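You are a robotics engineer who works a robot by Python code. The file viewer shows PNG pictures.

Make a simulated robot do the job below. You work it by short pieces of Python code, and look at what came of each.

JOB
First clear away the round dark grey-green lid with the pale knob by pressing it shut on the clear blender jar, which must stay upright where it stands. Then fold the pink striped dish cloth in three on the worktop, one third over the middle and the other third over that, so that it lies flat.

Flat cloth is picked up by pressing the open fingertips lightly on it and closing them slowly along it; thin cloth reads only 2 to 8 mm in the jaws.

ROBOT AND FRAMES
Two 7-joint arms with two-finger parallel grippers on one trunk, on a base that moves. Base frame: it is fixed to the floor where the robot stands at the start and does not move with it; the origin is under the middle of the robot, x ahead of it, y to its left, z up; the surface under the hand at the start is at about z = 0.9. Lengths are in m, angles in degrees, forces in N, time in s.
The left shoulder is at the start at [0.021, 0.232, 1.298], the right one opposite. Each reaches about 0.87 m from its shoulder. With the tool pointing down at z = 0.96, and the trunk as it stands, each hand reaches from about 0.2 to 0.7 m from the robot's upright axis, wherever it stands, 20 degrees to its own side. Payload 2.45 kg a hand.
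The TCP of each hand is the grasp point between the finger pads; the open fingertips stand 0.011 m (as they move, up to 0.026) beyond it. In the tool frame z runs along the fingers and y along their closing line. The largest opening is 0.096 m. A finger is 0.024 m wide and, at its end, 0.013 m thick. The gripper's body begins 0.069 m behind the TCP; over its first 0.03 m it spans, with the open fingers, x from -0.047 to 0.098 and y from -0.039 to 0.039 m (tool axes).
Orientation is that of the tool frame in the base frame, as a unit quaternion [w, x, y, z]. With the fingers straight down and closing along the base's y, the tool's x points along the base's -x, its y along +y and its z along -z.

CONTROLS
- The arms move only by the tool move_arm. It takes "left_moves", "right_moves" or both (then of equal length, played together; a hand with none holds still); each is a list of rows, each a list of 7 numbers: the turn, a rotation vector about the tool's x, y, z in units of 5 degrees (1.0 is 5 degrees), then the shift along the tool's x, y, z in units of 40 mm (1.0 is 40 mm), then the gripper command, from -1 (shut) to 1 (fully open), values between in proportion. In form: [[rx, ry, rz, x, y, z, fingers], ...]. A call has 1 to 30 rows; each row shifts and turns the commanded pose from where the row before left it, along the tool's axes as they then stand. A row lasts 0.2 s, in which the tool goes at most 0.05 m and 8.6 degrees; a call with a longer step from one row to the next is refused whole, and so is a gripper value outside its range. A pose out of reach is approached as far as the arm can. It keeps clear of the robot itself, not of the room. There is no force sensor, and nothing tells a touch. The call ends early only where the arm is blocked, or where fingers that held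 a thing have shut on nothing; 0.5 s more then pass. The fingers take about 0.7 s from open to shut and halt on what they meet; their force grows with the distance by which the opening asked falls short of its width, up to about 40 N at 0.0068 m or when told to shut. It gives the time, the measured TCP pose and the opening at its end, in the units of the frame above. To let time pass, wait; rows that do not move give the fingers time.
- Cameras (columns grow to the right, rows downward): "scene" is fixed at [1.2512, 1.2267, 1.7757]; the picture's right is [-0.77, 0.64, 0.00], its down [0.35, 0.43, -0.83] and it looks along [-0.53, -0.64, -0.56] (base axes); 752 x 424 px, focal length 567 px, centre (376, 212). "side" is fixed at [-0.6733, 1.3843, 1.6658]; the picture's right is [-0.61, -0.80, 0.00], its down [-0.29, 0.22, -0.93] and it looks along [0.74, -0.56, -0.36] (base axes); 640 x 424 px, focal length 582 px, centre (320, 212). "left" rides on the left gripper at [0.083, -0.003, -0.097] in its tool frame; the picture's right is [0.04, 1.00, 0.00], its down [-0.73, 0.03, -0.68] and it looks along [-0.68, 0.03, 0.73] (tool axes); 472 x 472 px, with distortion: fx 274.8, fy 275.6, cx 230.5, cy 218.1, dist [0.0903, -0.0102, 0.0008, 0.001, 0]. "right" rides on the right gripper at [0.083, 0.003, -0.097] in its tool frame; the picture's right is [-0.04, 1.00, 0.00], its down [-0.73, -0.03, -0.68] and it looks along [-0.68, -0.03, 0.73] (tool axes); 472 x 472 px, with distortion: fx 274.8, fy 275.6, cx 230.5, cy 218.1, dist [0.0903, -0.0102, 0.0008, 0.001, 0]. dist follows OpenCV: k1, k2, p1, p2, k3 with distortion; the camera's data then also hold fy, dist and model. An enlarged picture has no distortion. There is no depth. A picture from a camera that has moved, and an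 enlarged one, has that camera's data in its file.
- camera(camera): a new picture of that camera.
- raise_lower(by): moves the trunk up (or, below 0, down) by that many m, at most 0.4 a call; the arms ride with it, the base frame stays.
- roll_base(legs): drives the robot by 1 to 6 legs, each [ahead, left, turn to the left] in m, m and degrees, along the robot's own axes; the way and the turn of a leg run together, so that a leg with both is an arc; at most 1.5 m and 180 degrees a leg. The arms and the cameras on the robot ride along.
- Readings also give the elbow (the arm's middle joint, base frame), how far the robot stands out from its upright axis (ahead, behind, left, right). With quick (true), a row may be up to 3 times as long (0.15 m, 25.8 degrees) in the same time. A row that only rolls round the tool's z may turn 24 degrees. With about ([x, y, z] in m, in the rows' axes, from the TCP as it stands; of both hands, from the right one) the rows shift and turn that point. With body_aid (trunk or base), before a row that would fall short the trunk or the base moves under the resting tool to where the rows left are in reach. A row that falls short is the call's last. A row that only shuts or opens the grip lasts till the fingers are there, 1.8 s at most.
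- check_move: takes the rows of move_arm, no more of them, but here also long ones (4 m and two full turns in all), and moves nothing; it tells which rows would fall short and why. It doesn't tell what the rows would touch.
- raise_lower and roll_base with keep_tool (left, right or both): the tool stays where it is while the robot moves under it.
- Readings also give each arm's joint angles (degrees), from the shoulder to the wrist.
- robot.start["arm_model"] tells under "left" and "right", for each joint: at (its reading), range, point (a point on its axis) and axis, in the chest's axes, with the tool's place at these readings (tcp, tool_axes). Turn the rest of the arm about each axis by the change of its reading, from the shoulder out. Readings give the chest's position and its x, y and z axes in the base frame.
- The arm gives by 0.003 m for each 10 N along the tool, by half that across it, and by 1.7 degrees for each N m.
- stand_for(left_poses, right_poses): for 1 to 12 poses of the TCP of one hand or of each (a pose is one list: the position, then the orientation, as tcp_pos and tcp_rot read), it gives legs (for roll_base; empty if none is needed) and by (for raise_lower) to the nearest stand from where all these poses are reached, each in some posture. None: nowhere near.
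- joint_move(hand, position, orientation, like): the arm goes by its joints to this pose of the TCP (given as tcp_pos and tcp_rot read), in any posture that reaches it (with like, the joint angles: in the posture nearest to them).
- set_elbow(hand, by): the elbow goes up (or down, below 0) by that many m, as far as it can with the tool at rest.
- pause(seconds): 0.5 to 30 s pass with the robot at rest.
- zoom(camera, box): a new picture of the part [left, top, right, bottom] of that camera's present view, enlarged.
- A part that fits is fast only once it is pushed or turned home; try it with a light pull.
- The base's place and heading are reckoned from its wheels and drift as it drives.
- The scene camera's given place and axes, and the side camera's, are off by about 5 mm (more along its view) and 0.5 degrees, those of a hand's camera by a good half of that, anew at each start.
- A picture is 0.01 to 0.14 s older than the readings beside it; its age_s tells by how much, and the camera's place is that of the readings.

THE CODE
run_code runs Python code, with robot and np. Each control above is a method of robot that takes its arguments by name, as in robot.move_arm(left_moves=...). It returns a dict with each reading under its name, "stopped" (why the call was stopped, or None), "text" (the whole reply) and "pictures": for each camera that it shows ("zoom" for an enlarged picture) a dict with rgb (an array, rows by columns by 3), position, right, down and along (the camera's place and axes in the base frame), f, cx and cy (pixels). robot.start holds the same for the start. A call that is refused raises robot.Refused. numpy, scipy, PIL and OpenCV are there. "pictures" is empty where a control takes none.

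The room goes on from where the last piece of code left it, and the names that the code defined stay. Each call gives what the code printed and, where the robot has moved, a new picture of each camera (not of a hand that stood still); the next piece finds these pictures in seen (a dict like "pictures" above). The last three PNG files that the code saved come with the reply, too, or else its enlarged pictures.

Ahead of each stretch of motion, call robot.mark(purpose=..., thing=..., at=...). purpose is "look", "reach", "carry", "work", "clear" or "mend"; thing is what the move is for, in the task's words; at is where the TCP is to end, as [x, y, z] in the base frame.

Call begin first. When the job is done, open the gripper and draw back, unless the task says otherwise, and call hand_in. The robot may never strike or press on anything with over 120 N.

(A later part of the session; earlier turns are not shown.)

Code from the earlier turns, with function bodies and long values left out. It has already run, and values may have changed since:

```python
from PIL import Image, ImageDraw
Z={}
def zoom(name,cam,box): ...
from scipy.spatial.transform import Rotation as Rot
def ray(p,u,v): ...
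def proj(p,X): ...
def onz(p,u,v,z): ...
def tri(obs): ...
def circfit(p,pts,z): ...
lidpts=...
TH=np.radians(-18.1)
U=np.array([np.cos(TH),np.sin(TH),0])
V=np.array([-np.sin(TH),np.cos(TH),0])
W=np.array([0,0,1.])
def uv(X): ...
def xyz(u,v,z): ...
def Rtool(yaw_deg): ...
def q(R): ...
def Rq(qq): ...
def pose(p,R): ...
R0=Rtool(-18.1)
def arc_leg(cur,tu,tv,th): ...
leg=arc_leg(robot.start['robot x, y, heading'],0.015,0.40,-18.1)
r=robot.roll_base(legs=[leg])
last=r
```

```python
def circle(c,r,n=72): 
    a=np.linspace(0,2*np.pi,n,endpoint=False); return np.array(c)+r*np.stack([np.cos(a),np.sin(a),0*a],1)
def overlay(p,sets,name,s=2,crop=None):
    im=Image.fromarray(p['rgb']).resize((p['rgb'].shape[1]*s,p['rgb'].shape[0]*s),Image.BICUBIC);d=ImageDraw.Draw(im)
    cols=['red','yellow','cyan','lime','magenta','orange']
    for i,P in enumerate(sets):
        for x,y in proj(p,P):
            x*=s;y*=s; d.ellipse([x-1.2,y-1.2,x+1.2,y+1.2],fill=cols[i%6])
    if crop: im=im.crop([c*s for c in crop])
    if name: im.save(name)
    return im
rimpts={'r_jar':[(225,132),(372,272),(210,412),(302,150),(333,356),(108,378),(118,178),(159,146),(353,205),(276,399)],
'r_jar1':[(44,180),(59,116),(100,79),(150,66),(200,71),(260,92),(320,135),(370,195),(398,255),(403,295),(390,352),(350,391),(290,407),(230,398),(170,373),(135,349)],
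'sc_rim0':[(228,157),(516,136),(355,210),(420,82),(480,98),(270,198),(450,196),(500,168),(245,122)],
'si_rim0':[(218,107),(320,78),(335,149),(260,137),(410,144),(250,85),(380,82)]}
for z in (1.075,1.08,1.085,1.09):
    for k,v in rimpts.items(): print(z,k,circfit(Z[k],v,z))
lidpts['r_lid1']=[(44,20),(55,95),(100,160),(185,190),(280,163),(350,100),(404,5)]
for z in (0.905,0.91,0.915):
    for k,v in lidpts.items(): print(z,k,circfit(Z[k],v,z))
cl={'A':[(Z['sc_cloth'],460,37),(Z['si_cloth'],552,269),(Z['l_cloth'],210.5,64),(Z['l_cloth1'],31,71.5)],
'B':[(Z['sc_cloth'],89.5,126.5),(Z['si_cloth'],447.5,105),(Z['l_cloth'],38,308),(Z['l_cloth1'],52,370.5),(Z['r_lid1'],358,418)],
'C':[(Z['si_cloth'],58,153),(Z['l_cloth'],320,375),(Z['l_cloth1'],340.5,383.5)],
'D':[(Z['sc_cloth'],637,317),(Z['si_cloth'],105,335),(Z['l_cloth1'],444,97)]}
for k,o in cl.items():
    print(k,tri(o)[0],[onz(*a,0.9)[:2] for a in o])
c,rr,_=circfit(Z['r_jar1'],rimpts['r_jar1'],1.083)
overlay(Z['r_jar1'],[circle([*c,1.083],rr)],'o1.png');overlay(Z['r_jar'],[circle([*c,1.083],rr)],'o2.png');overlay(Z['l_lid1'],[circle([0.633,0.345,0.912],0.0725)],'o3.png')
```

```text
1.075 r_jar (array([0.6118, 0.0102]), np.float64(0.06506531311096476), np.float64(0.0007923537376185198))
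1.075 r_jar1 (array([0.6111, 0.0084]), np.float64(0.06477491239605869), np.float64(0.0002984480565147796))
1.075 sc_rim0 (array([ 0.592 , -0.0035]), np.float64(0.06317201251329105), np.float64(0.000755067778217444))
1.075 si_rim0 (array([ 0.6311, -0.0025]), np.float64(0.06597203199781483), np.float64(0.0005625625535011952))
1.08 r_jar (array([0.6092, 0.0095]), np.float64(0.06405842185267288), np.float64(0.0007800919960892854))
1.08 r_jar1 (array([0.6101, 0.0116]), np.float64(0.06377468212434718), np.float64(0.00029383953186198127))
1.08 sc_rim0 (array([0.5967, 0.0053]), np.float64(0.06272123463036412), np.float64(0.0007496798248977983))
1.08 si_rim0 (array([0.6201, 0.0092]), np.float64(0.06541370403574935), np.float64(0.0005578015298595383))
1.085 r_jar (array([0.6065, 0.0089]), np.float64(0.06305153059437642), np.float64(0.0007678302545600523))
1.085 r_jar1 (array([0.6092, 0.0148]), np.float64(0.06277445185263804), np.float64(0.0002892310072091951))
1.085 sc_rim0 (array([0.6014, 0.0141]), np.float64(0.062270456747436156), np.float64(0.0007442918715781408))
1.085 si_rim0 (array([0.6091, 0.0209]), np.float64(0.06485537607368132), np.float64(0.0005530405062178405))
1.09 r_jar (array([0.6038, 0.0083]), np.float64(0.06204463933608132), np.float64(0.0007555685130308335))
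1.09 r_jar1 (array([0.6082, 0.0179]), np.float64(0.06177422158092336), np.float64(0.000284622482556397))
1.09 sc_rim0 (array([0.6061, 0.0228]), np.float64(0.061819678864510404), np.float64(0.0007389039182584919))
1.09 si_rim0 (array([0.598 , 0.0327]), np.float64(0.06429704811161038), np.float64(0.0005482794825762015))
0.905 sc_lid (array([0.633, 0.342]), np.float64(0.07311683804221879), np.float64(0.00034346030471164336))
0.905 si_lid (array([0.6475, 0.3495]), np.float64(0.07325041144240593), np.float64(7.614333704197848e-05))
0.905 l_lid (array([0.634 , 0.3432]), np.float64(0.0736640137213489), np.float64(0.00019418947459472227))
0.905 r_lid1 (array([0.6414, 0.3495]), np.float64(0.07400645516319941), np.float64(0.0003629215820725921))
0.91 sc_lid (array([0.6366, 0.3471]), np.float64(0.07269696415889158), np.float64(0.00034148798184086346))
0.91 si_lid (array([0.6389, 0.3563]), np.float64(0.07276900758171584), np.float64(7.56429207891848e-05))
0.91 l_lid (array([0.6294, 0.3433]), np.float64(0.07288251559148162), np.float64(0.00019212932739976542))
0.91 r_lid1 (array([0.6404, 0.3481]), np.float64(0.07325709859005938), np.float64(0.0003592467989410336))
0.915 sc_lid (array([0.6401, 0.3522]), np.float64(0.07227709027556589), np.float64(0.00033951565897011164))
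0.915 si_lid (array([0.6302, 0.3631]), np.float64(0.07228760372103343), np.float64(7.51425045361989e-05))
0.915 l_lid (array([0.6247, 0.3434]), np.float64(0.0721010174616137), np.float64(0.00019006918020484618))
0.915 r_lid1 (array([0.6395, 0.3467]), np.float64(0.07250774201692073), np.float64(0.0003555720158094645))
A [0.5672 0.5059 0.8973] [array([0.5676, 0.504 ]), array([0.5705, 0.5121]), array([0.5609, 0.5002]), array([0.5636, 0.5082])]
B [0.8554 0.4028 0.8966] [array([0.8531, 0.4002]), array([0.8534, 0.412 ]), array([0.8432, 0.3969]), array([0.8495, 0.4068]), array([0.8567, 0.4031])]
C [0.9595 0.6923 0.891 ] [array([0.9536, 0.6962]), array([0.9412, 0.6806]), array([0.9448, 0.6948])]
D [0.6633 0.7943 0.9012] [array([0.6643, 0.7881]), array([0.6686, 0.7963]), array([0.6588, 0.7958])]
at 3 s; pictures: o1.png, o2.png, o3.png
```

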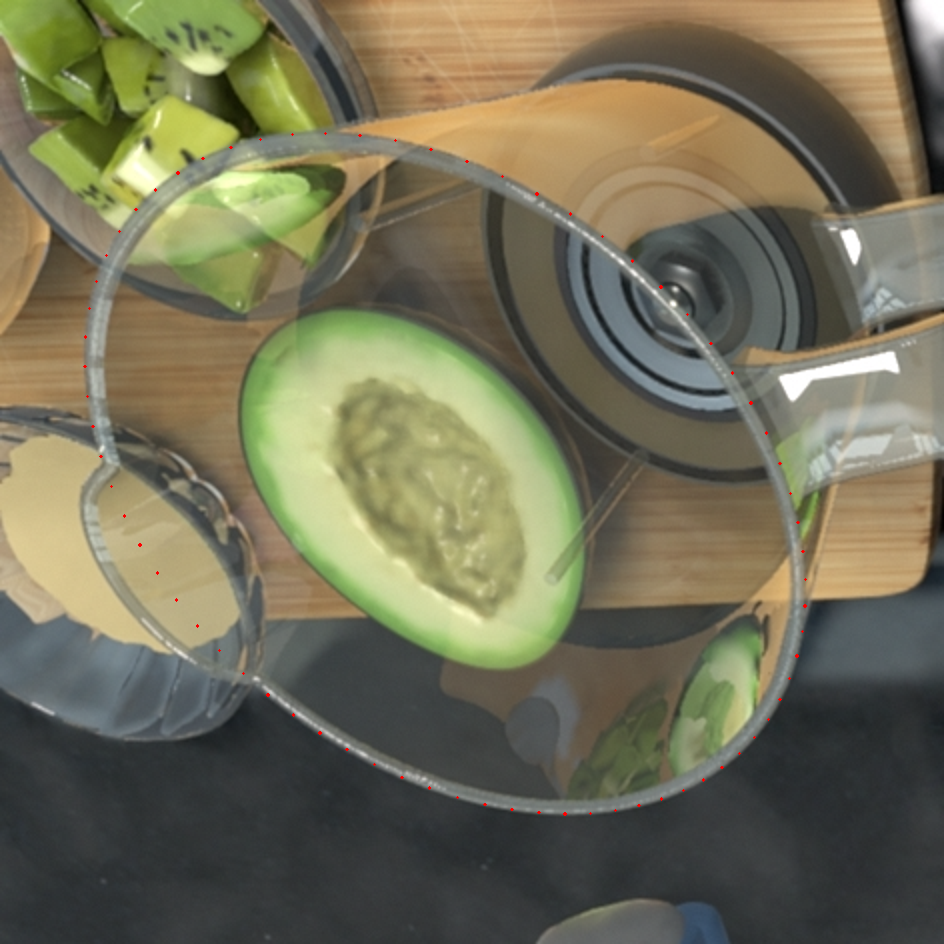

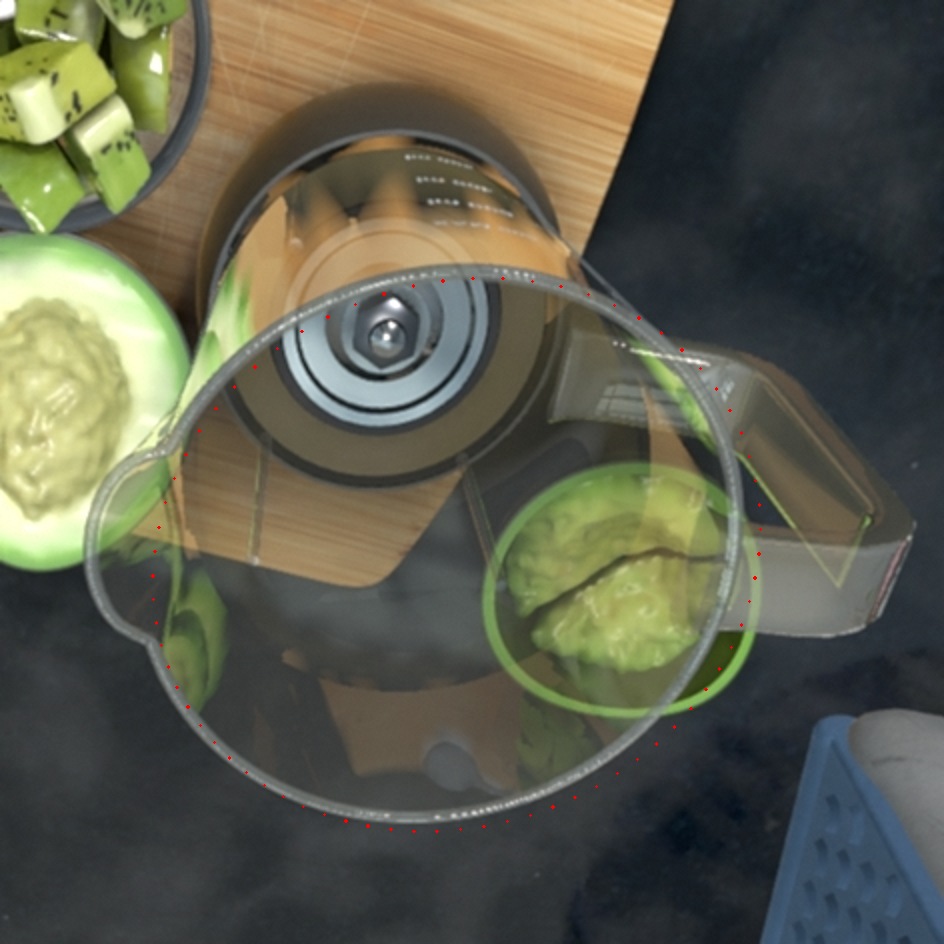

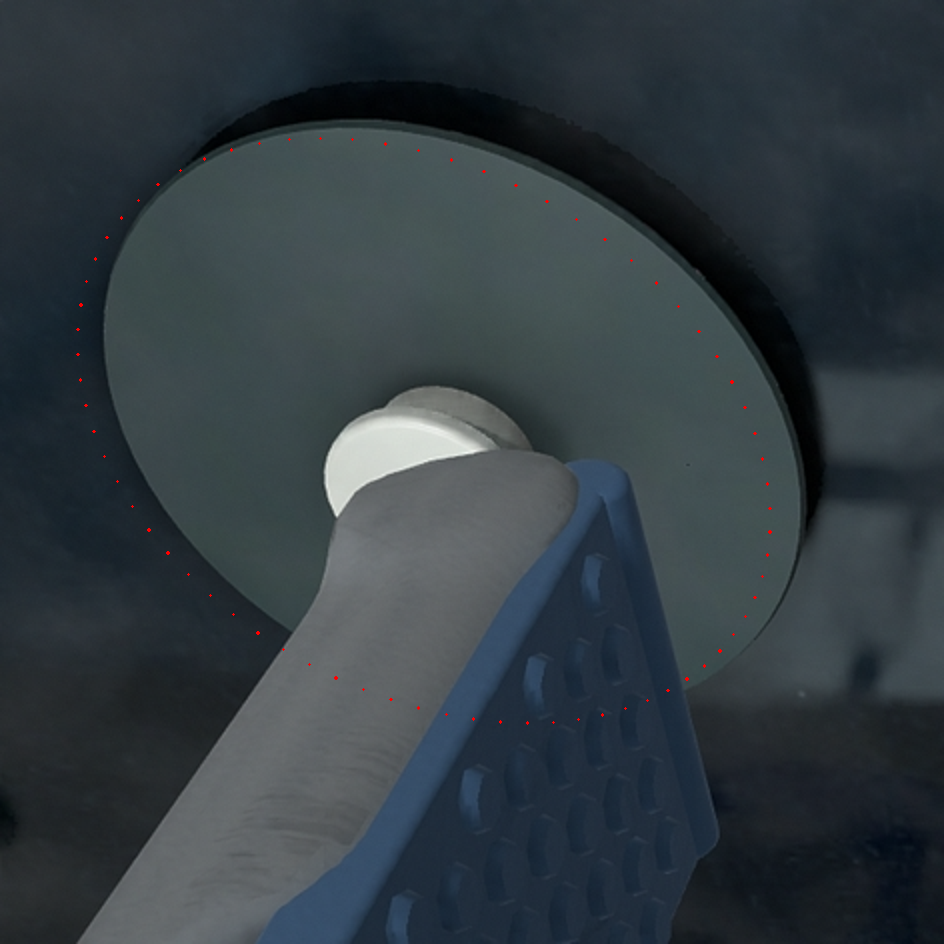

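```python
from scipy.spatial.transform import Slerp
from scipy.interpolate import PchipInterpolator
def g(w): return float(np.clip(w/0.096*2-1,-1,1))
def meas(h,r=None):
    r=r or last; return np.array(r[h+'_tcp_pos'],float),Rq(r[h+'_tcp_rot'])
CMD={h:[*meas(h),0.096] for h in('left','right')}
def rows_from(start,poses):
    p,R=start[0],start[1];rows=[]
    for p2,R2,w in poses:
        rv=(R.inv()*R2).as_rotvec(degrees=True)/5; sh=R.inv().apply(np.array(p2)-p)/0.04
        rows.append([float(a) for a in(*rv,*sh)]+[g(w)]);p,R=np.array(p2),R2
    return rows
def ease(n,a=0.6):
    t=np.arange(1,n+1)/n; return (1-a)*t+a*(0.5-0.5*np.cos(np.pi*t))
def path(start,wps,n=None,step=0.03,rstep=5.5,a=0.6):
    A=[start]+list(wps);P=np.array([w[0] for w in A],float);Rs=Rot.concatenate([w[1] for w in A]);Ws=[w[2] for w in A]
    c=[max(np.linalg.norm(P[i+1]-P[i])/step,np.degrees((Rs[i].inv()*Rs[i+1]).magnitude())/rstep,1e-3) for i in range(len(A)-1)]
    s=np.r_[0,np.cumsum(c)];n=n or max(1,int(np.ceil(s[-1])));s/=s[-1]
    t=np.clip(ease(n,a),0,1);pp=PchipInterpolator(s,P)(t);rr=Slerp(s,Rs)(t);ww=np.interp(t,s,Ws)
    return [(pp[i],rr[i],ww[i]) for i in range(n)]
def go(left=None,right=None,check=False,**kw):
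    global last
    args={}
    if left: args['left_moves']=rows_from(CMD['left'],left)
    if right: args['right_moves']=rows_from(CMD['right'],right)
    if check:
        r=robot.check_move(**args);print(r['text']);return r
    r=robot.move_arm(**args,**kw);last=r
    for h,ps in(('left',left),('right',right)):
        if ps:
            CMD[h]=[np.array(ps[-1][0]),ps[-1][1],ps[-1][2]];p,R=meas(h)
            print(h,'pos',p,'uv',uv(p),'err',p-CMD[h][0],'rot err',(R*CMD[h][1].inv()).as_rotvec(degrees=True).round(2),'w',r[h+'_gripper_width'],'q',r[h+'_joint angles'])
    print('t',r['t'],'stopped',r['stopped'],'chest',r['chest position'],'base',r['robot x, y, heading'])
    return r
R0=Rtool(-17.2)
pp=path(CMD['right'],[(np.array([0.637,0.325,1.11]),R0,0.085),(np.array([0.640,0.348,1.00]),R0,0.075)])
print(len(pp));c=go(right=pp,check=True)
```

```text
12
every row is in reach
at 3 s; pictures: scene, side
```

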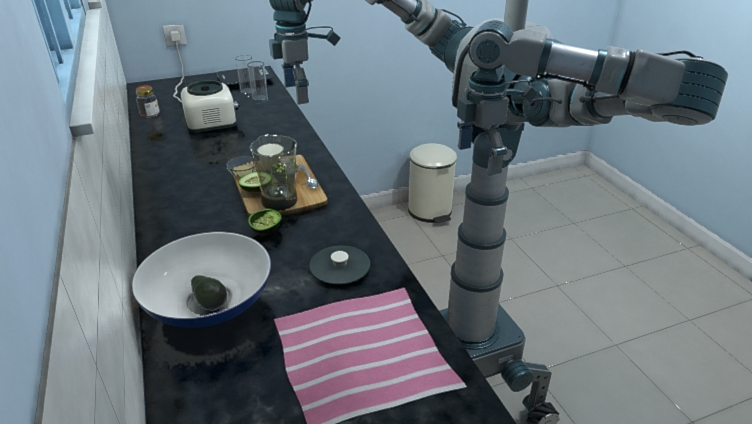

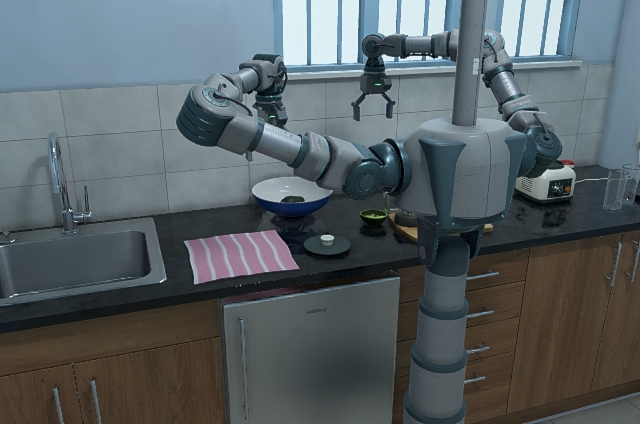

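```python
robot.mark(purpose='reach',thing='round dark grey-green lid with the pale knob',at=[0.640,0.348,0.94])
r=go(right=pp)
zoom('r_lid2','right',[110,0,360,250])
zoom('sc_lid2','scene',[285,195,395,295])
zoom('si_lid2','side',[280,195,375,265])
```

```text
right pos [0.6378 0.3462 0.9997] uv [0.4987 0.5272 0.9997] err [-0.0022 -0.0018 -0.0003] rot err [ 0.    0.   -0.05] w 0.0749 q [98.4, -10.6, -119.7, 65.5, -68.4, 65.5, -110.6]
t 6.6 stopped None chest [0.1421, 0.3722, 1.2966] base [0.1361, 0.3772, -17.2]
r_lid2 {'position': [0.5588, 0.3745, 1.0971], 'right': [0.3348, 0.9423, 0.0006], 'down': [0.6905, -0.2458, 0.6803], 'along': [0.6412, -0.2273, -0.7329], 'f': 528.6, 'cx': 228.0, 'cy': 405.2, 'age_s': 0.038}
sc_lid2 {'position': [1.2512, 1.2267, 1.7757], 'right': [-0.7705, 0.6375, 0.0], 'down': [0.3545, 0.4284, -0.8311], 'along': [-0.5298, -0.6404, -0.5561], 'f': 2404.0, 'cx': 528.6, 'cy': 72.1, 'age_s': 0.071}
si_lid2 {'position': [-0.6733, 1.3843, 1.6658], 'right': [-0.606, -0.7955, 0.0], 'down': [-0.2882, 0.2196, -0.9321], 'along': [0.7414, -0.5648, -0.3623], 'f': 3528.1, 'cx': 274.6, 'cy': 103.0, 'age_s': 0.082}
at 7 s; pictures: scene, right, side, 029_zoom.png, 030_zoom.png, 031_zoom.png
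```

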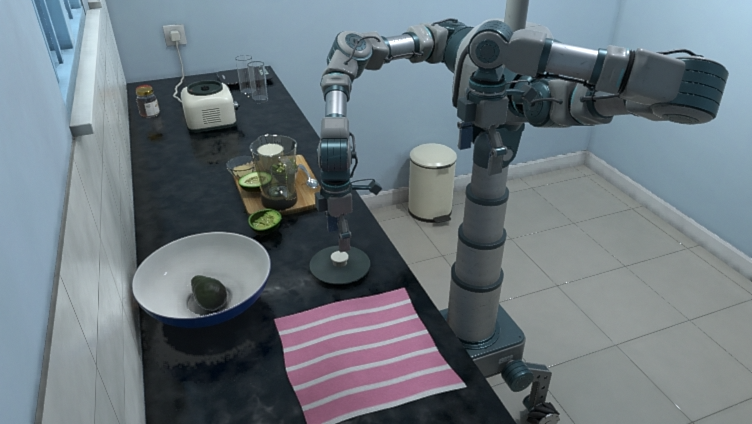

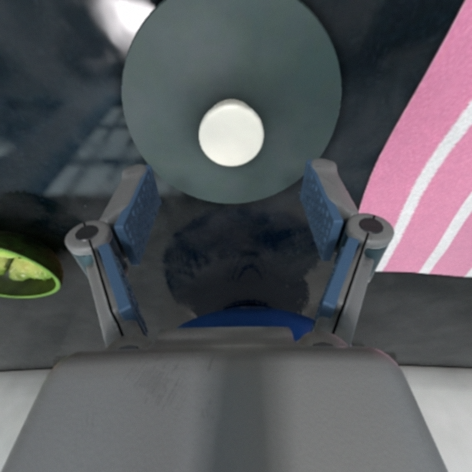

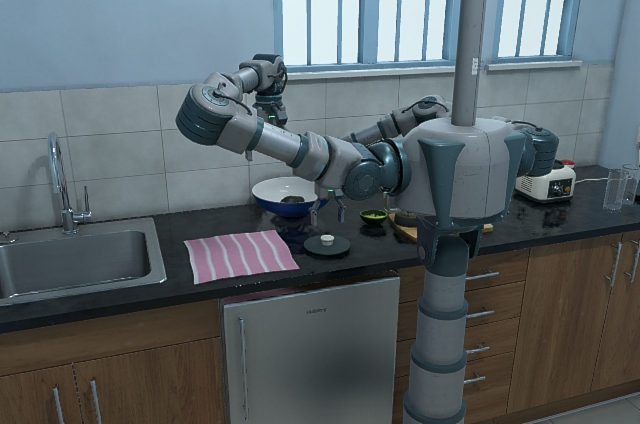

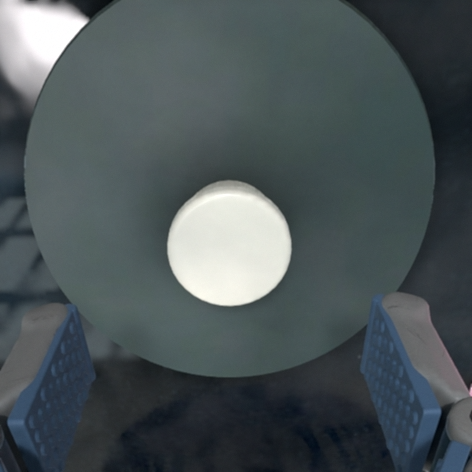

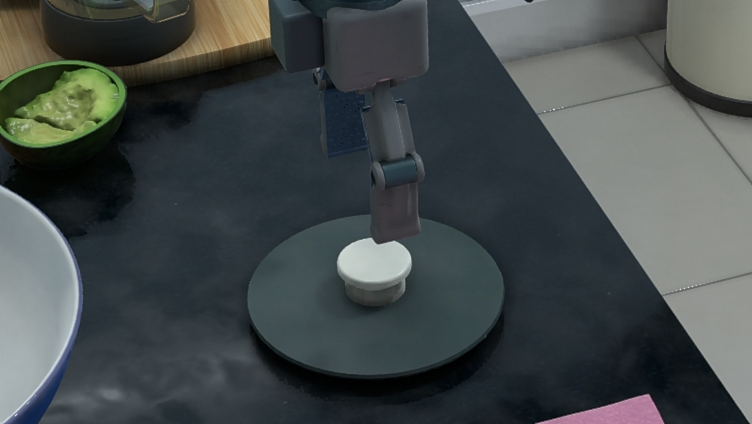

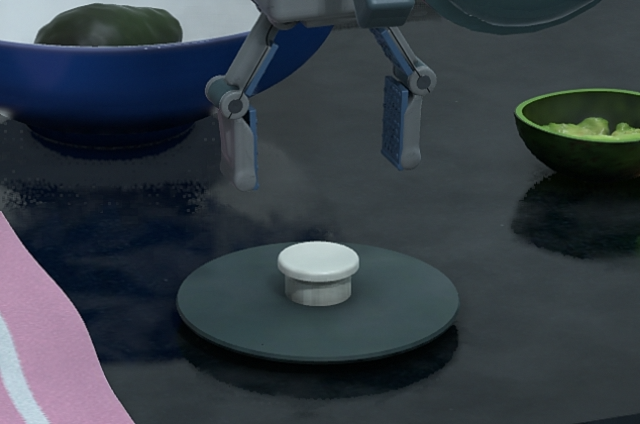

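```python
lidpts['r_lid2']=[(25,180),(434.5,175),(231,378),(40,250),(150,362),(320,358),(400,287),(60,60),(400,60)]
for z in (0.906,0.91,0.914): print(z,circfit(Z['r_lid2'],lidpts['r_lid2'],z))
kn=[(167,245),(292,245),(230,306),(186,288),(274,289)]
for z in (0.926,0.93,0.934): print(z,circfit(Z['r_lid2'],kn,z))
p,R=meas('right')
def tool_pt(pic,u_,v_,p,R,axis,val):
    o,d=ray(pic,u_,v_);o=R.inv().apply(o-p);d=R.inv().apply(d);return o+d*(val-o[axis])/d[axis]
for (a,b),s in (((75,305),-1),((95,377),-1),((376,295),1),((361,368),1)): print(tool_pt(Z['r_lid2'],a,b,p,R,1,s*0.0375))
def tips(p,R,w,e): return p+R.apply([[x,y,e] for x in(-0.012,0.012) for y in(-w/2,w/2)])
for k in('sc_lid2','si_lid2','r_lid2'):
    overlay(Z[k],[tips(p,R,0.075,0.018),circle([0.640,0.348,0.910],0.0727),circle([0.640,0.348,0.930],0.021,24)],k+'.png')
```

```text
0.906 (array([0.6398, 0.3466]), np.float64(0.07432714343950374), np.float64(0.00017170839079999785))
0.91 (array([0.6381, 0.3472]), np.float64(0.07277136858990374), np.float64(0.00016811428528873632))
0.914 (array([0.6365, 0.3478]), np.float64(0.07121559374030892), np.float64(0.00016452017977749509))
0.926 (array([0.6402, 0.3464]), np.float64(0.021675085423763146), np.float64(0.00017743653539260427))
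0.93 (array([0.6383, 0.3471]), np.float64(0.02116836221105418), np.float64(0.00017328839897197065))
0.934 (array([0.6364, 0.3477]), np.float64(0.020661638998355453), np.float64(0.00016914026255133034))
[ 0.0138 -0.0375  0.0167]
[-0.0098 -0.0375  0.0169]
[0.0134 0.0375 0.017 ]
[-0.0117  0.0375  0.0194]
at 7 s; pictures: sc_lid2.png, si_lid2.png, r_lid2.png
```

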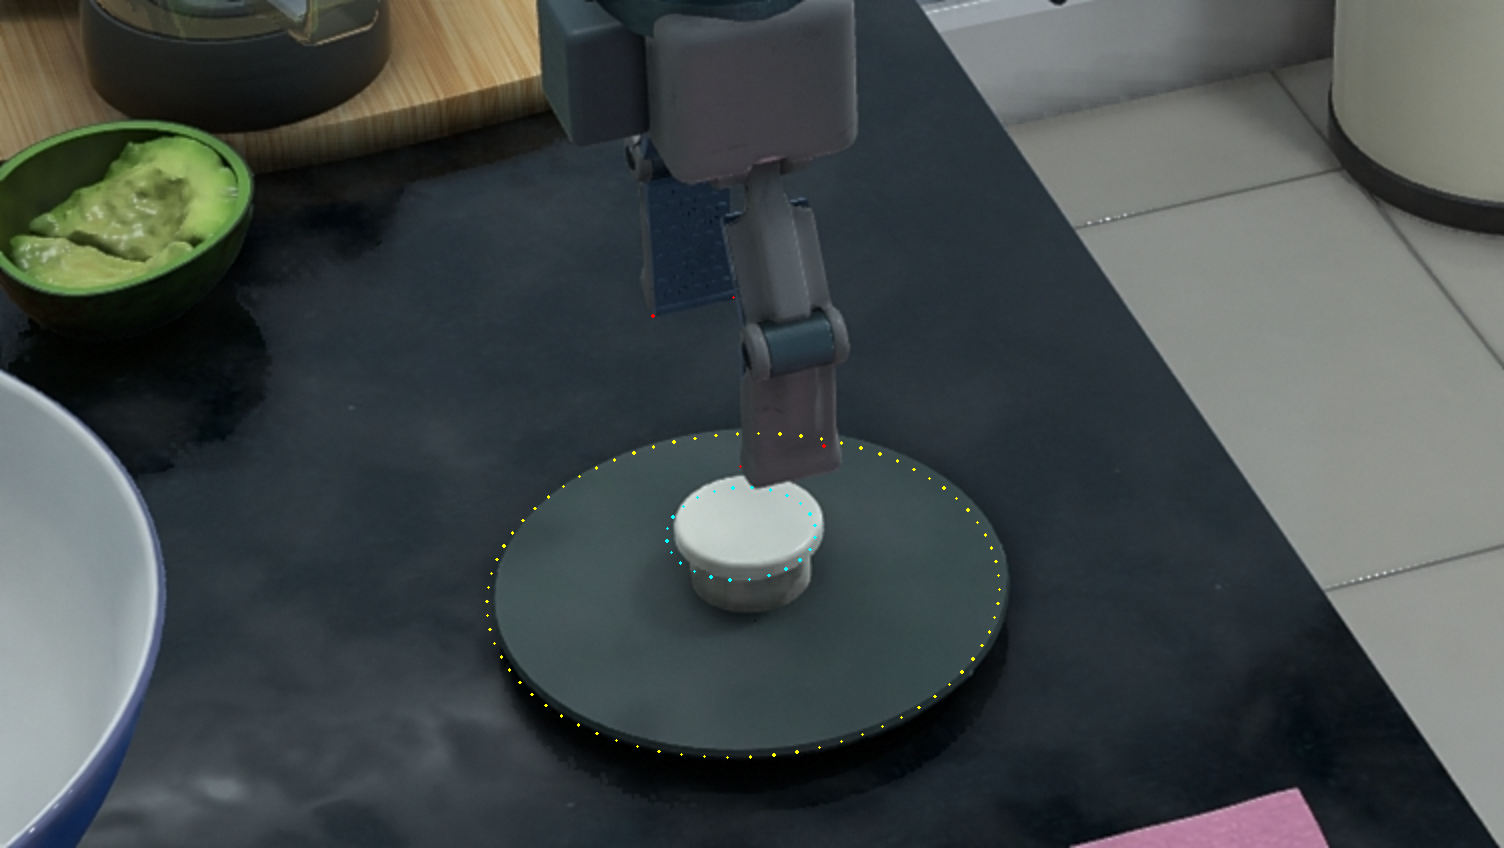

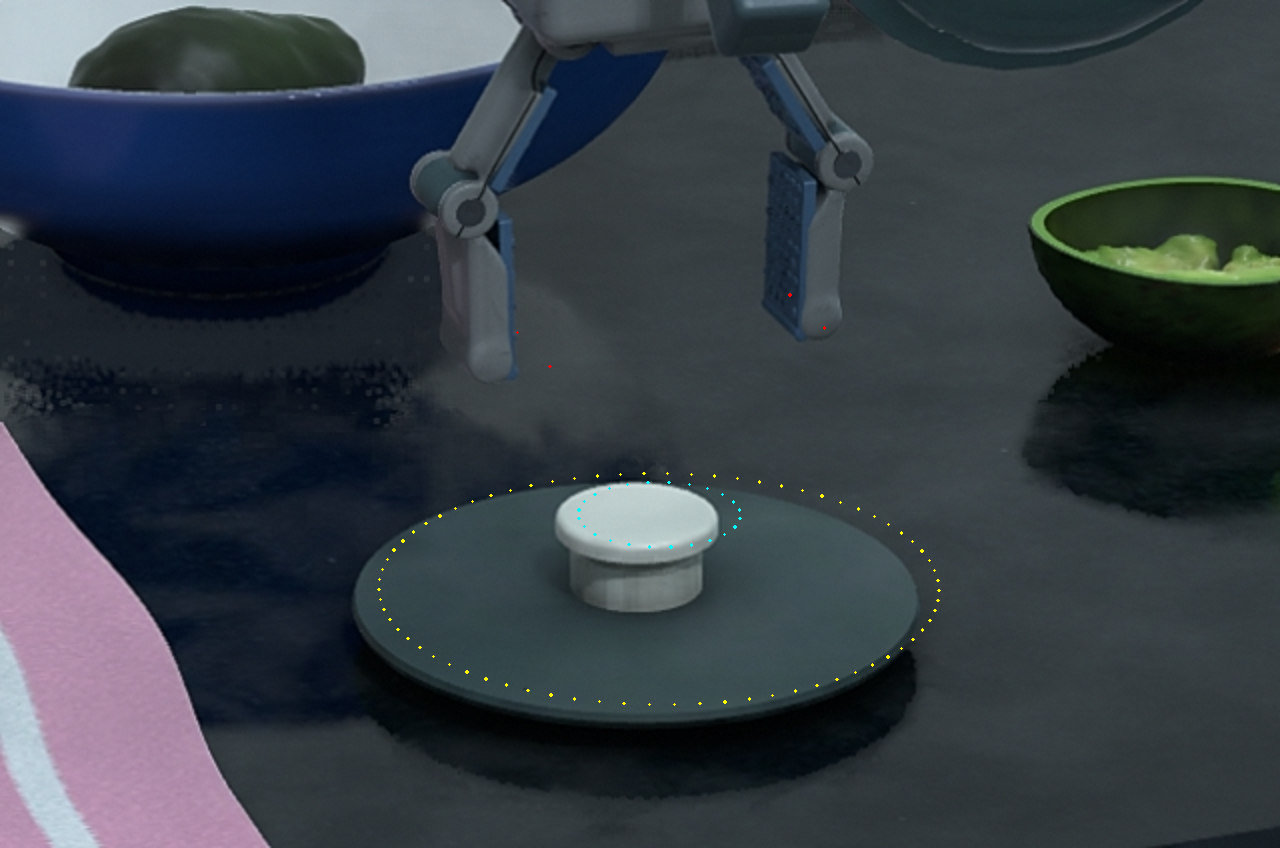

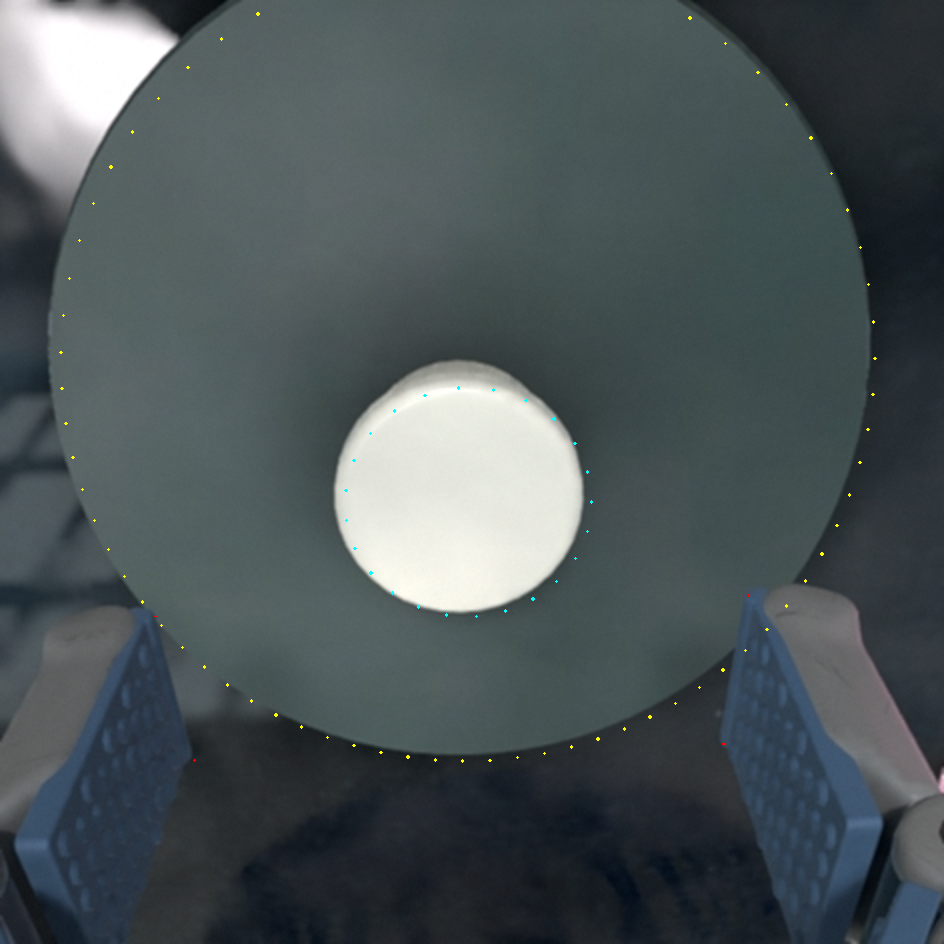

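```python
CMD['right'][0]=meas('right')[0]
tgt=np.array([0.6385,0.3470,0.9415])
robot.mark(purpose='reach',thing='round dark grey-green lid with the pale knob',at=tgt.tolist())
pp=path(CMD['right'],[(tgt,R0,0.060)],n=4)+[(tgt,R0,0.05),(tgt,R0,0.0)]
r=go(right=pp)
zoom('r_lid3','right',[40,0,420,380])
zoom('sc_lid3','scene',[285,215,395,295])
zoom('si_lid3','side',[280,200,375,265])
```

```text
right pos [0.6395 0.3466 0.9428] uv [0.5002 0.5281 0.9428] err [ 0.001  -0.0004  0.0013] rot err [ 0.24  0.08 -0.16] w 0.0419 q [91.5, -12.6, -122.3, 60.2, -71.2, 62.4, -112.1]
t 9.4 stopped None chest [0.1414, 0.3739, 1.2962] base [0.1361, 0.3772, -17.2]
r_lid3 {'position': [0.5607, 0.3739, 1.0398], 'right': [0.3357, 0.9419, 0.004], 'down': [0.6915, -0.2494, 0.6779], 'along': [0.6396, -0.2248, -0.735], 'f': 354.5, 'cx': 236.9, 'cy': 268.7, 'age_s': 0.027}
sc_lid3 {'position': [1.2512, 1.2267, 1.7757], 'right': [-0.7705, 0.6375, 0.0], 'down': [0.3545, 0.4284, -0.8311], 'along': [-0.5298, -0.6404, -0.5561], 'f': 3005.0, 'cx': 566.8, 'cy': -15.9, 'age_s': 0.094}
si_lid3 {'position': [-0.6733, 1.3843, 1.6658], 'right': [-0.606, -0.7955, 0.0], 'down': [-0.2882, 0.2196, -0.9321], 'along': [0.7414, -0.5648, -0.3623], 'f': 3799.5, 'cx': 271.1, 'cy': 78.3, 'age_s': 0.105}
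at 9 s; pictures: scene, right, side, 034_zoom.png, 035_zoom.png, 036_zoom.png
```

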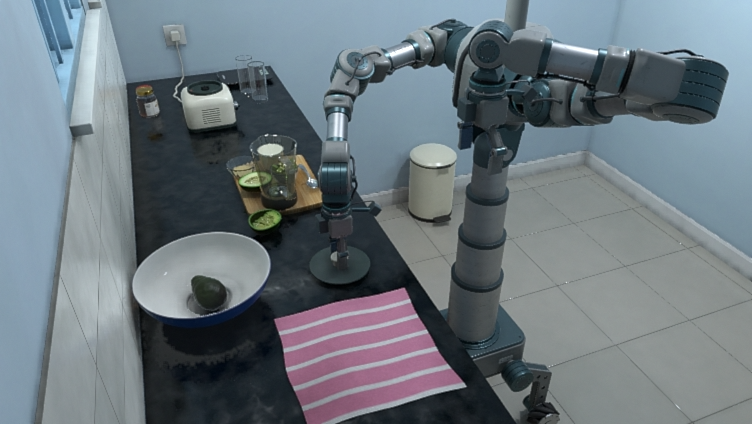

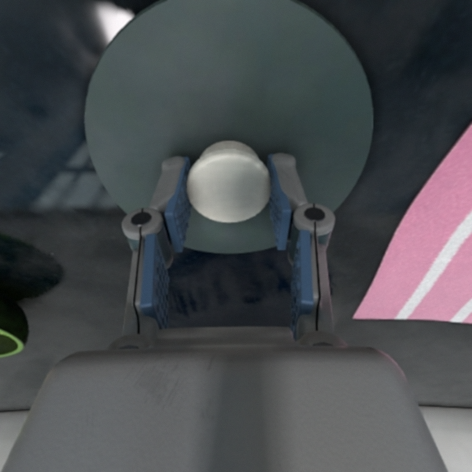

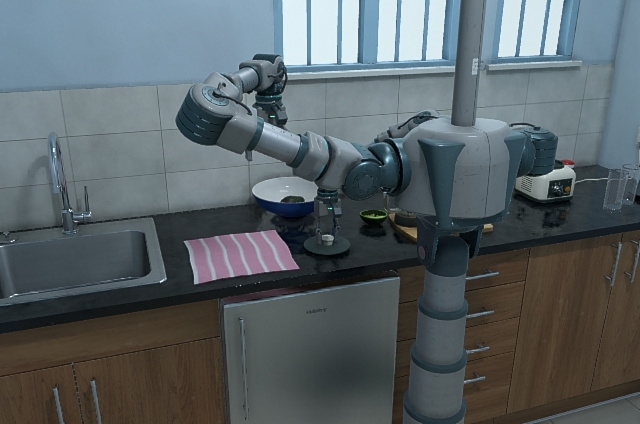

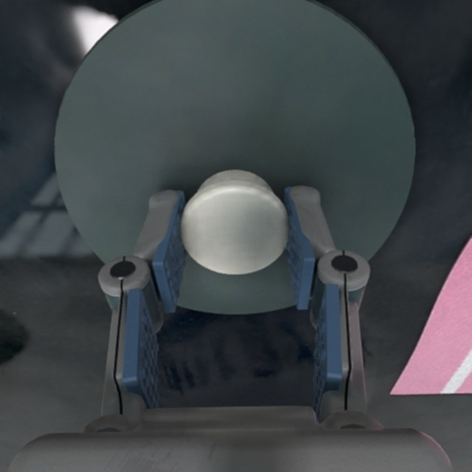

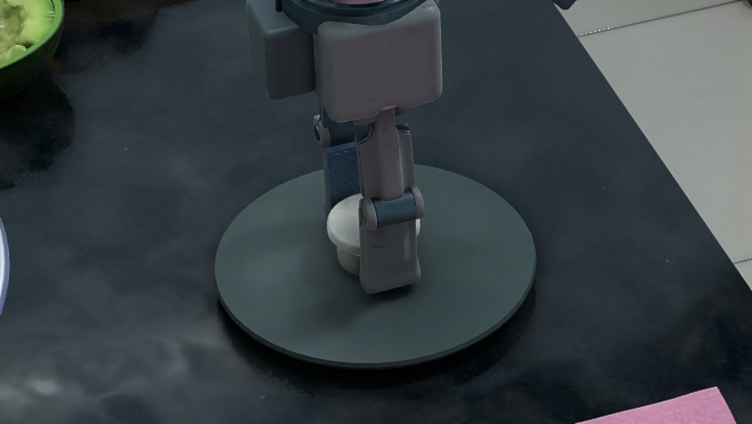

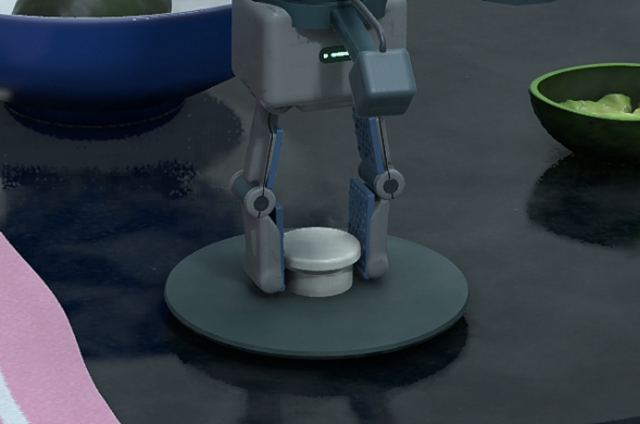

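```python
JAR=np.array([0.6096,0.013,1.082]);ju,jv,_=uv(JAR);print(ju,jv)
CMD['right'][0]=meas('right')[0]
pp=path(CMD['right'],[(xyz(0.503,0.522,1.01),R0,0),(xyz(0.535,0.44,1.14),R0,0),(xyz(ju,jv+0.09,1.175),R0,0)])
robot.mark(purpose='carry',thing='round dark grey-green lid with the pale knob',at=[JAR[0],JAR[1],1.13])
r=go(right=pp)
zoom('r_lid4','right',[40,0,420,380])
zoom('r_jar4','right',[0,0,250,250])
zoom('sc_jar4','scene',[230,95,350,195])
```

```text
0.5753955964150974 0.20174505601405532
right pos [0.6374 0.099  1.1732] uv [0.5751 0.2921 1.1732] err [-0.0002  0.0005 -0.0018] rot err [ 0.11 -0.02 -0.05] w 0.0419 q [113.9, 21.7, -113.9, 77.3, -65.2, 81.3, -130.9]
t 12.6 stopped None chest [0.1412, 0.3724, 1.297] base [0.1361, 0.3772, -17.2]
r_lid4 {'position': [0.5592, 0.1272, 1.2709], 'right': [0.3348, 0.9423, -0.0001], 'down': [0.692, -0.2457, 0.6788], 'along': [0.6397, -0.2273, -0.7343], 'f': 354.5, 'cx': 236.9, 'cy': 268.7, 'age_s': 0.031}
r_jar4 {'position': [0.5592, 0.1272, 1.2709], 'right': [0.3348, 0.9423, -0.0001], 'down': [0.692, -0.2457, 0.6788], 'along': [0.6397, -0.2273, -0.7343], 'f': 541.6, 'cx': 432.7, 'cy': 409.2, 'age_s': 0.031}
sc_jar4 {'position': [1.2512, 1.2267, 1.7757], 'right': [-0.7705, 0.6375, 0.0], 'down': [0.3545, 0.4284, -0.8311], 'along': [-0.5298, -0.6404, -0.5561], 'f': 2404.0, 'cx': 740.6, 'cy': 496.1, 'age_s': 0.097}
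at 13 s; pictures: scene, right, side, 039_zoom.png, 040_zoom.png, 041_zoom.png
```

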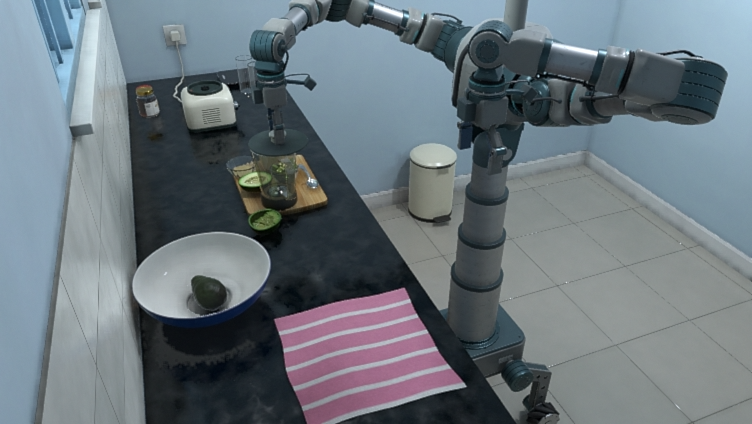

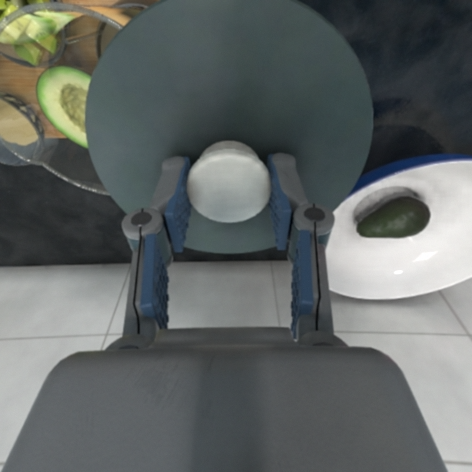

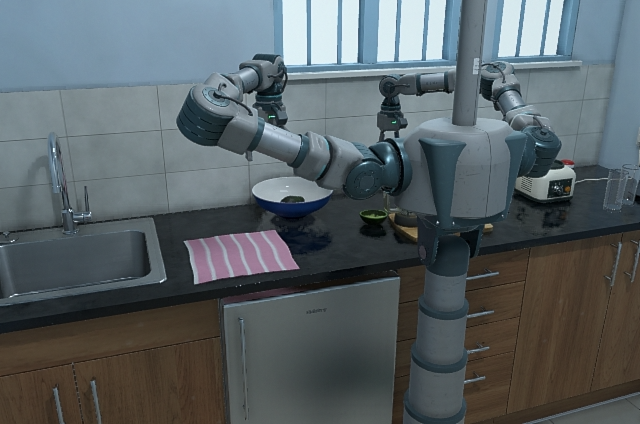

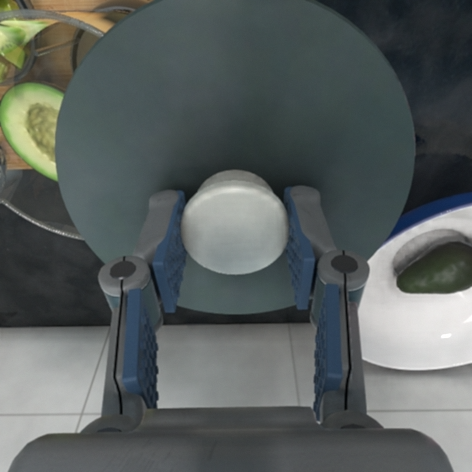

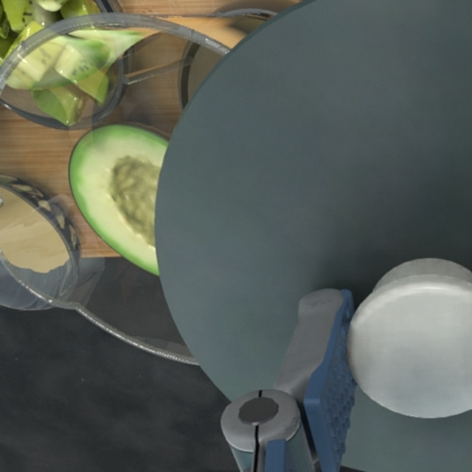

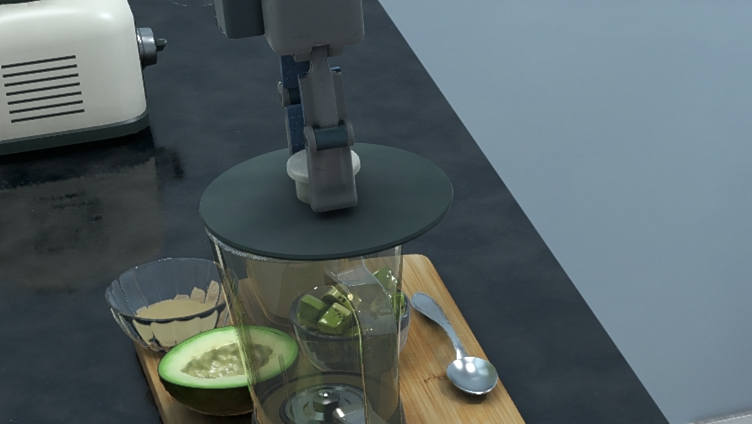

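```python
rimpts['r_jar4']=[(2,63),(25,39),(60,20),(105,13),(150,16),(195,31),(228,48),(82,315),(110,334),(150,353),(192,365)]
for z in (1.078,1.080,1.082,1.084,1.086):
    print(z,circfit(Z['r_jar4'],rimpts['r_jar4'],z),circfit(Z['r_jar1'],rimpts['r_jar1'],z))
print('spout corner',tri([(Z['r_jar4'],77,306),(Z['r_jar1'],128,340)]))
p,R=meas('right')
lp=[(56,145),(415.5,145),(237,314),(70,215),(402,213),(90,55),(380,55)]
for dz in(0.031,0.033,0.035):
    c,rr,s=circfit(Z['r_lid4'],lp,p[2]-dz);print(dz,c-p[:2],rr,s)
overlay(Z['r_jar4'],[circle(JAR,0.0634,120),circle(p+[-0.001,0.0005,-0.033],0.0727,120)],'o1.png')
```

```text
1.078 (array([0.6105, 0.0101]), np.float64(0.06531464463601151), np.float64(0.00015746497377009378)) (array([0.6105, 0.0103]), np.float64(0.0641747742330323), np.float64(0.0002956829417230897))
1.08 (array([0.6099, 0.0113]), np.float64(0.06463745806643585), np.float64(0.0001558323664733841)) (array([0.6101, 0.0116]), np.float64(0.06377468212434718), np.float64(0.00029383953186198127))
1.082 (array([0.6094, 0.0125]), np.float64(0.0639602714968537), np.float64(0.0001541997591766332)) (array([0.6098, 0.0128]), np.float64(0.06337459001566019), np.float64(0.0002919961220008746))
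1.084 (array([0.6089, 0.0137]), np.float64(0.06328308492727482), np.float64(0.00015256715187989827)) (array([0.6094, 0.0141]), np.float64(0.0629744979069814), np.float64(0.0002901527121397579))
1.086 (array([0.6083, 0.015 ]), np.float64(0.06260589835769455), np.float64(0.00015093454458317516)) (array([0.609 , 0.0154]), np.float64(0.06257440579829247), np.float64(0.00028830930227863354))
spout corner (array([ 0.6242, -0.0532,  1.076 ]), [array([-0., -0.,  0.]), array([ 0.,  0., -0.])])
0.031 [-0.0013  0.0003] 0.07192201492174777 9.587028972337459e-05
0.033 [-0.0002 -0.0001] 0.07303968415130309 9.736011551550354e-05
0.035 [ 0.001  -0.0005] 0.0741573533808538 9.884994130764084e-05
at 13 s; pictures: o1.png
```

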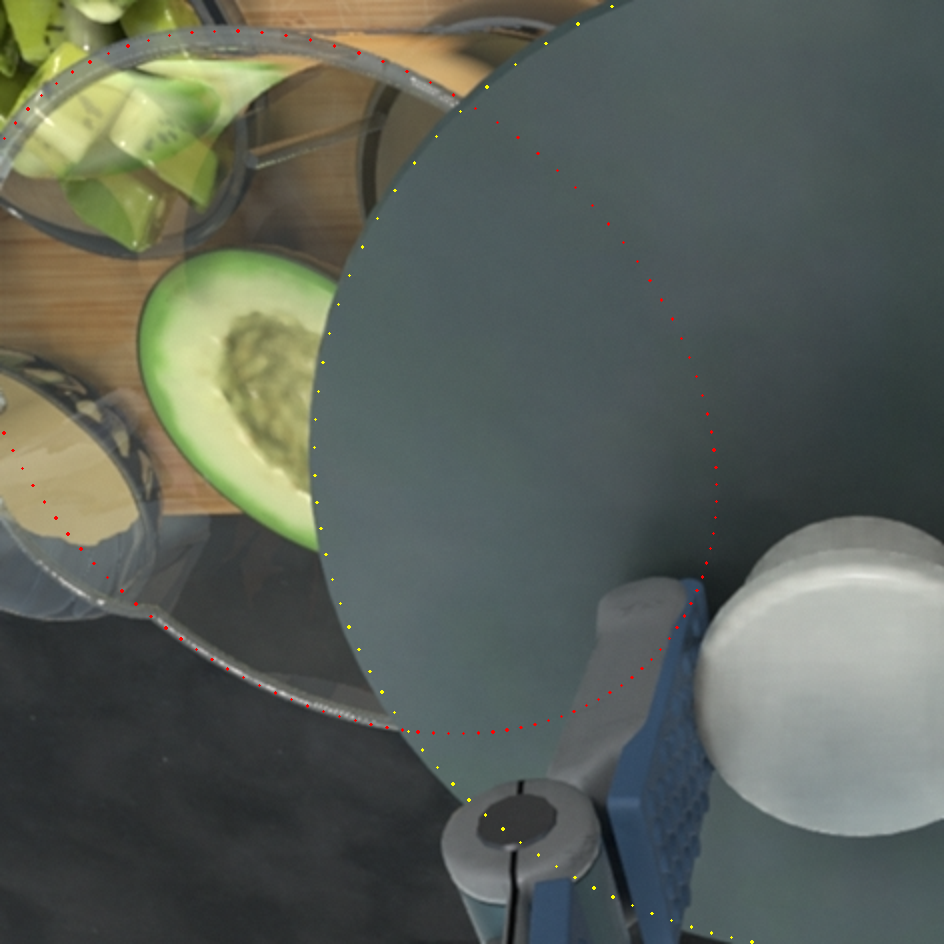

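```python
print(circfit(Z['sc_jar4'],[(199.5,207),(454,190),(325,256),(385,146),(250,160)],p[2]-0.0325),p)
JAR=np.array([0.6087,0.0145,1.085]);ju,jv,_=uv(JAR)
CMD['right'][0]=meas('right')[0]
above=np.array([JAR[0]+0.0004,JAR[1],1.137])
pp=path(CMD['right'],[(xyz(ju,jv+0.012,1.158),R0,0),(above,R0,0)],n=6)
robot.mark(purpose='carry',thing='round dark grey-green lid with the pale knob',at=above.tolist())
r=go(right=pp)
zoom('r_jar5','right',[40,0,420,380])
zoom('sc_rim5','scene',[232,122,316,192])
```

```text
(array([0.632 , 0.1003]), np.float64(0.07319178843787973), np.float64(0.00021615620334676112)) [0.6374 0.099  1.1732]
right pos [0.6097 0.0141 1.1373] uv [0.5751 0.2028 1.1373] err [ 0.0006 -0.0004  0.0003] rot err [ 0.23 -0.03 -0.05] w 0.0419 q [112.6, 32.7, -117.3, 82.4, -69.2, 78.5, -136.9]
t 14.2 stopped None chest [0.1412, 0.3706, 1.2954] base [0.1361, 0.3772, -17.2]
r_jar5 {'position': [0.5311, 0.0407, 1.237], 'right': [0.3344, 0.9425, 0.0023], 'down': [0.6927, -0.2474, 0.6775], 'along': [0.6391, -0.225, -0.7355], 'f': 354.5, 'cx': 236.9, 'cy': 268.7, 'age_s': 0.032}
sc_rim5 {'position': [1.2512, 1.2267, 1.7757], 'right': [-0.7705, 0.6375, 0.0], 'down': [0.3545, 0.4284, -0.8311], 'along': [-0.5298, -0.6404, -0.5561], 'f': 3434.3, 'cx': 993.8, 'cy': 545.1, 'age_s': 0.099}
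at 14 s; pictures: scene, right, side, 044_zoom.png, 045_zoom.png
```

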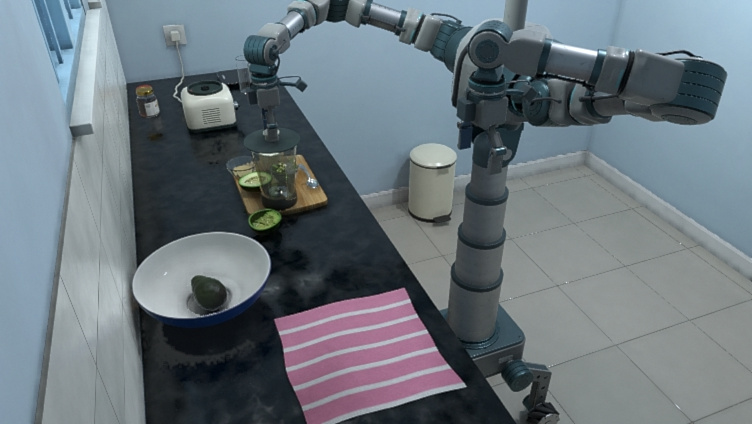

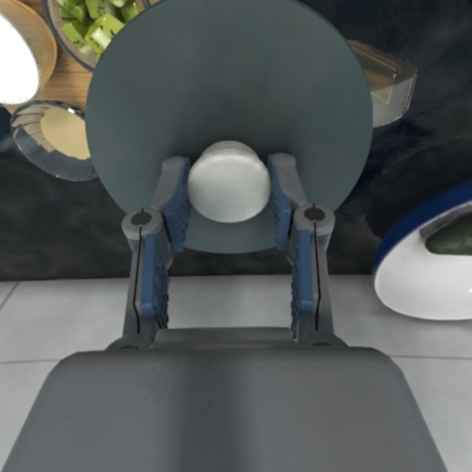

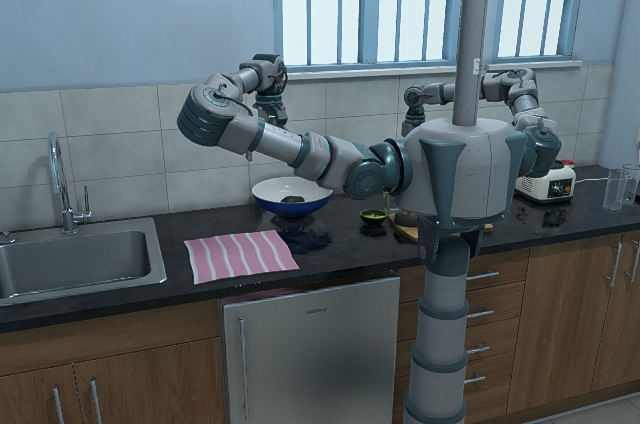

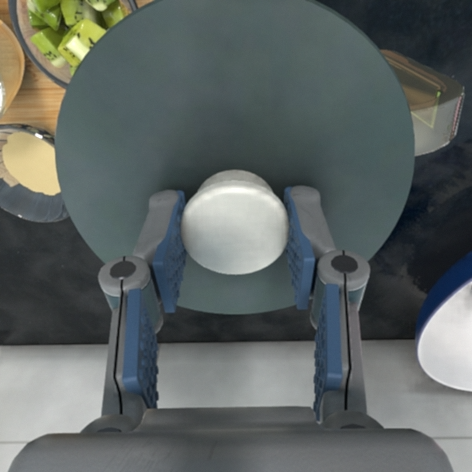

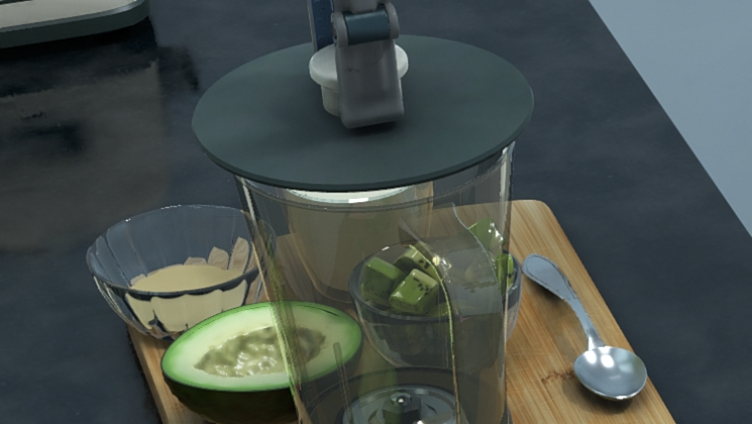

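```python
p,R=meas('right')
lp5=[(192,124),(534,99),(355,184),(430,37),(250,62),(250,172),(470,157)]
c1=circfit(Z['sc_rim5'],lp5,p[2]-0.0325);print(c1,uv([*c1[0],0]))
for z in (1.083,1.085,1.087):
    c2=circfit(Z['sc_rim0'],rimpts['sc_rim0'],z);print(z,c2,uv([*c2[0],0]))
c2=circfit(Z['sc_rim0'],rimpts['sc_rim0'],1.085)
overlay(Z['sc_rim5'],[circle([*c1[0],p[2]-0.0325],c1[1])],'o1.png',s=3,crop=[150,0,580,260])
overlay(Z['sc_rim0'],[circle([*c1[0],1.085],0.0628),circle([*c2[0],1.085],0.0628)],'o2.png',s=3,crop=[150,0,580,260])
```

```text
(array([0.6045, 0.0154]), np.float64(0.07234494184618284), np.float64(0.0008292806569543404)) [0.5698 0.2025 0.    ]
1.083 (array([0.5995, 0.0106]), np.float64(0.0624507679006082), np.float64(0.0007464470529060254)) [0.5666 0.1963 0.    ]
1.085 (array([0.6014, 0.0141]), np.float64(0.062270456747436156), np.float64(0.0007442918715781408)) [0.5673 0.2002 0.    ]
1.087 (array([0.6033, 0.0176]), np.float64(0.06209014559426603), np.float64(0.0007421366902502829)) [0.568  0.2041 0.    ]
at 14 s; pictures: o1.png, o2.png
```

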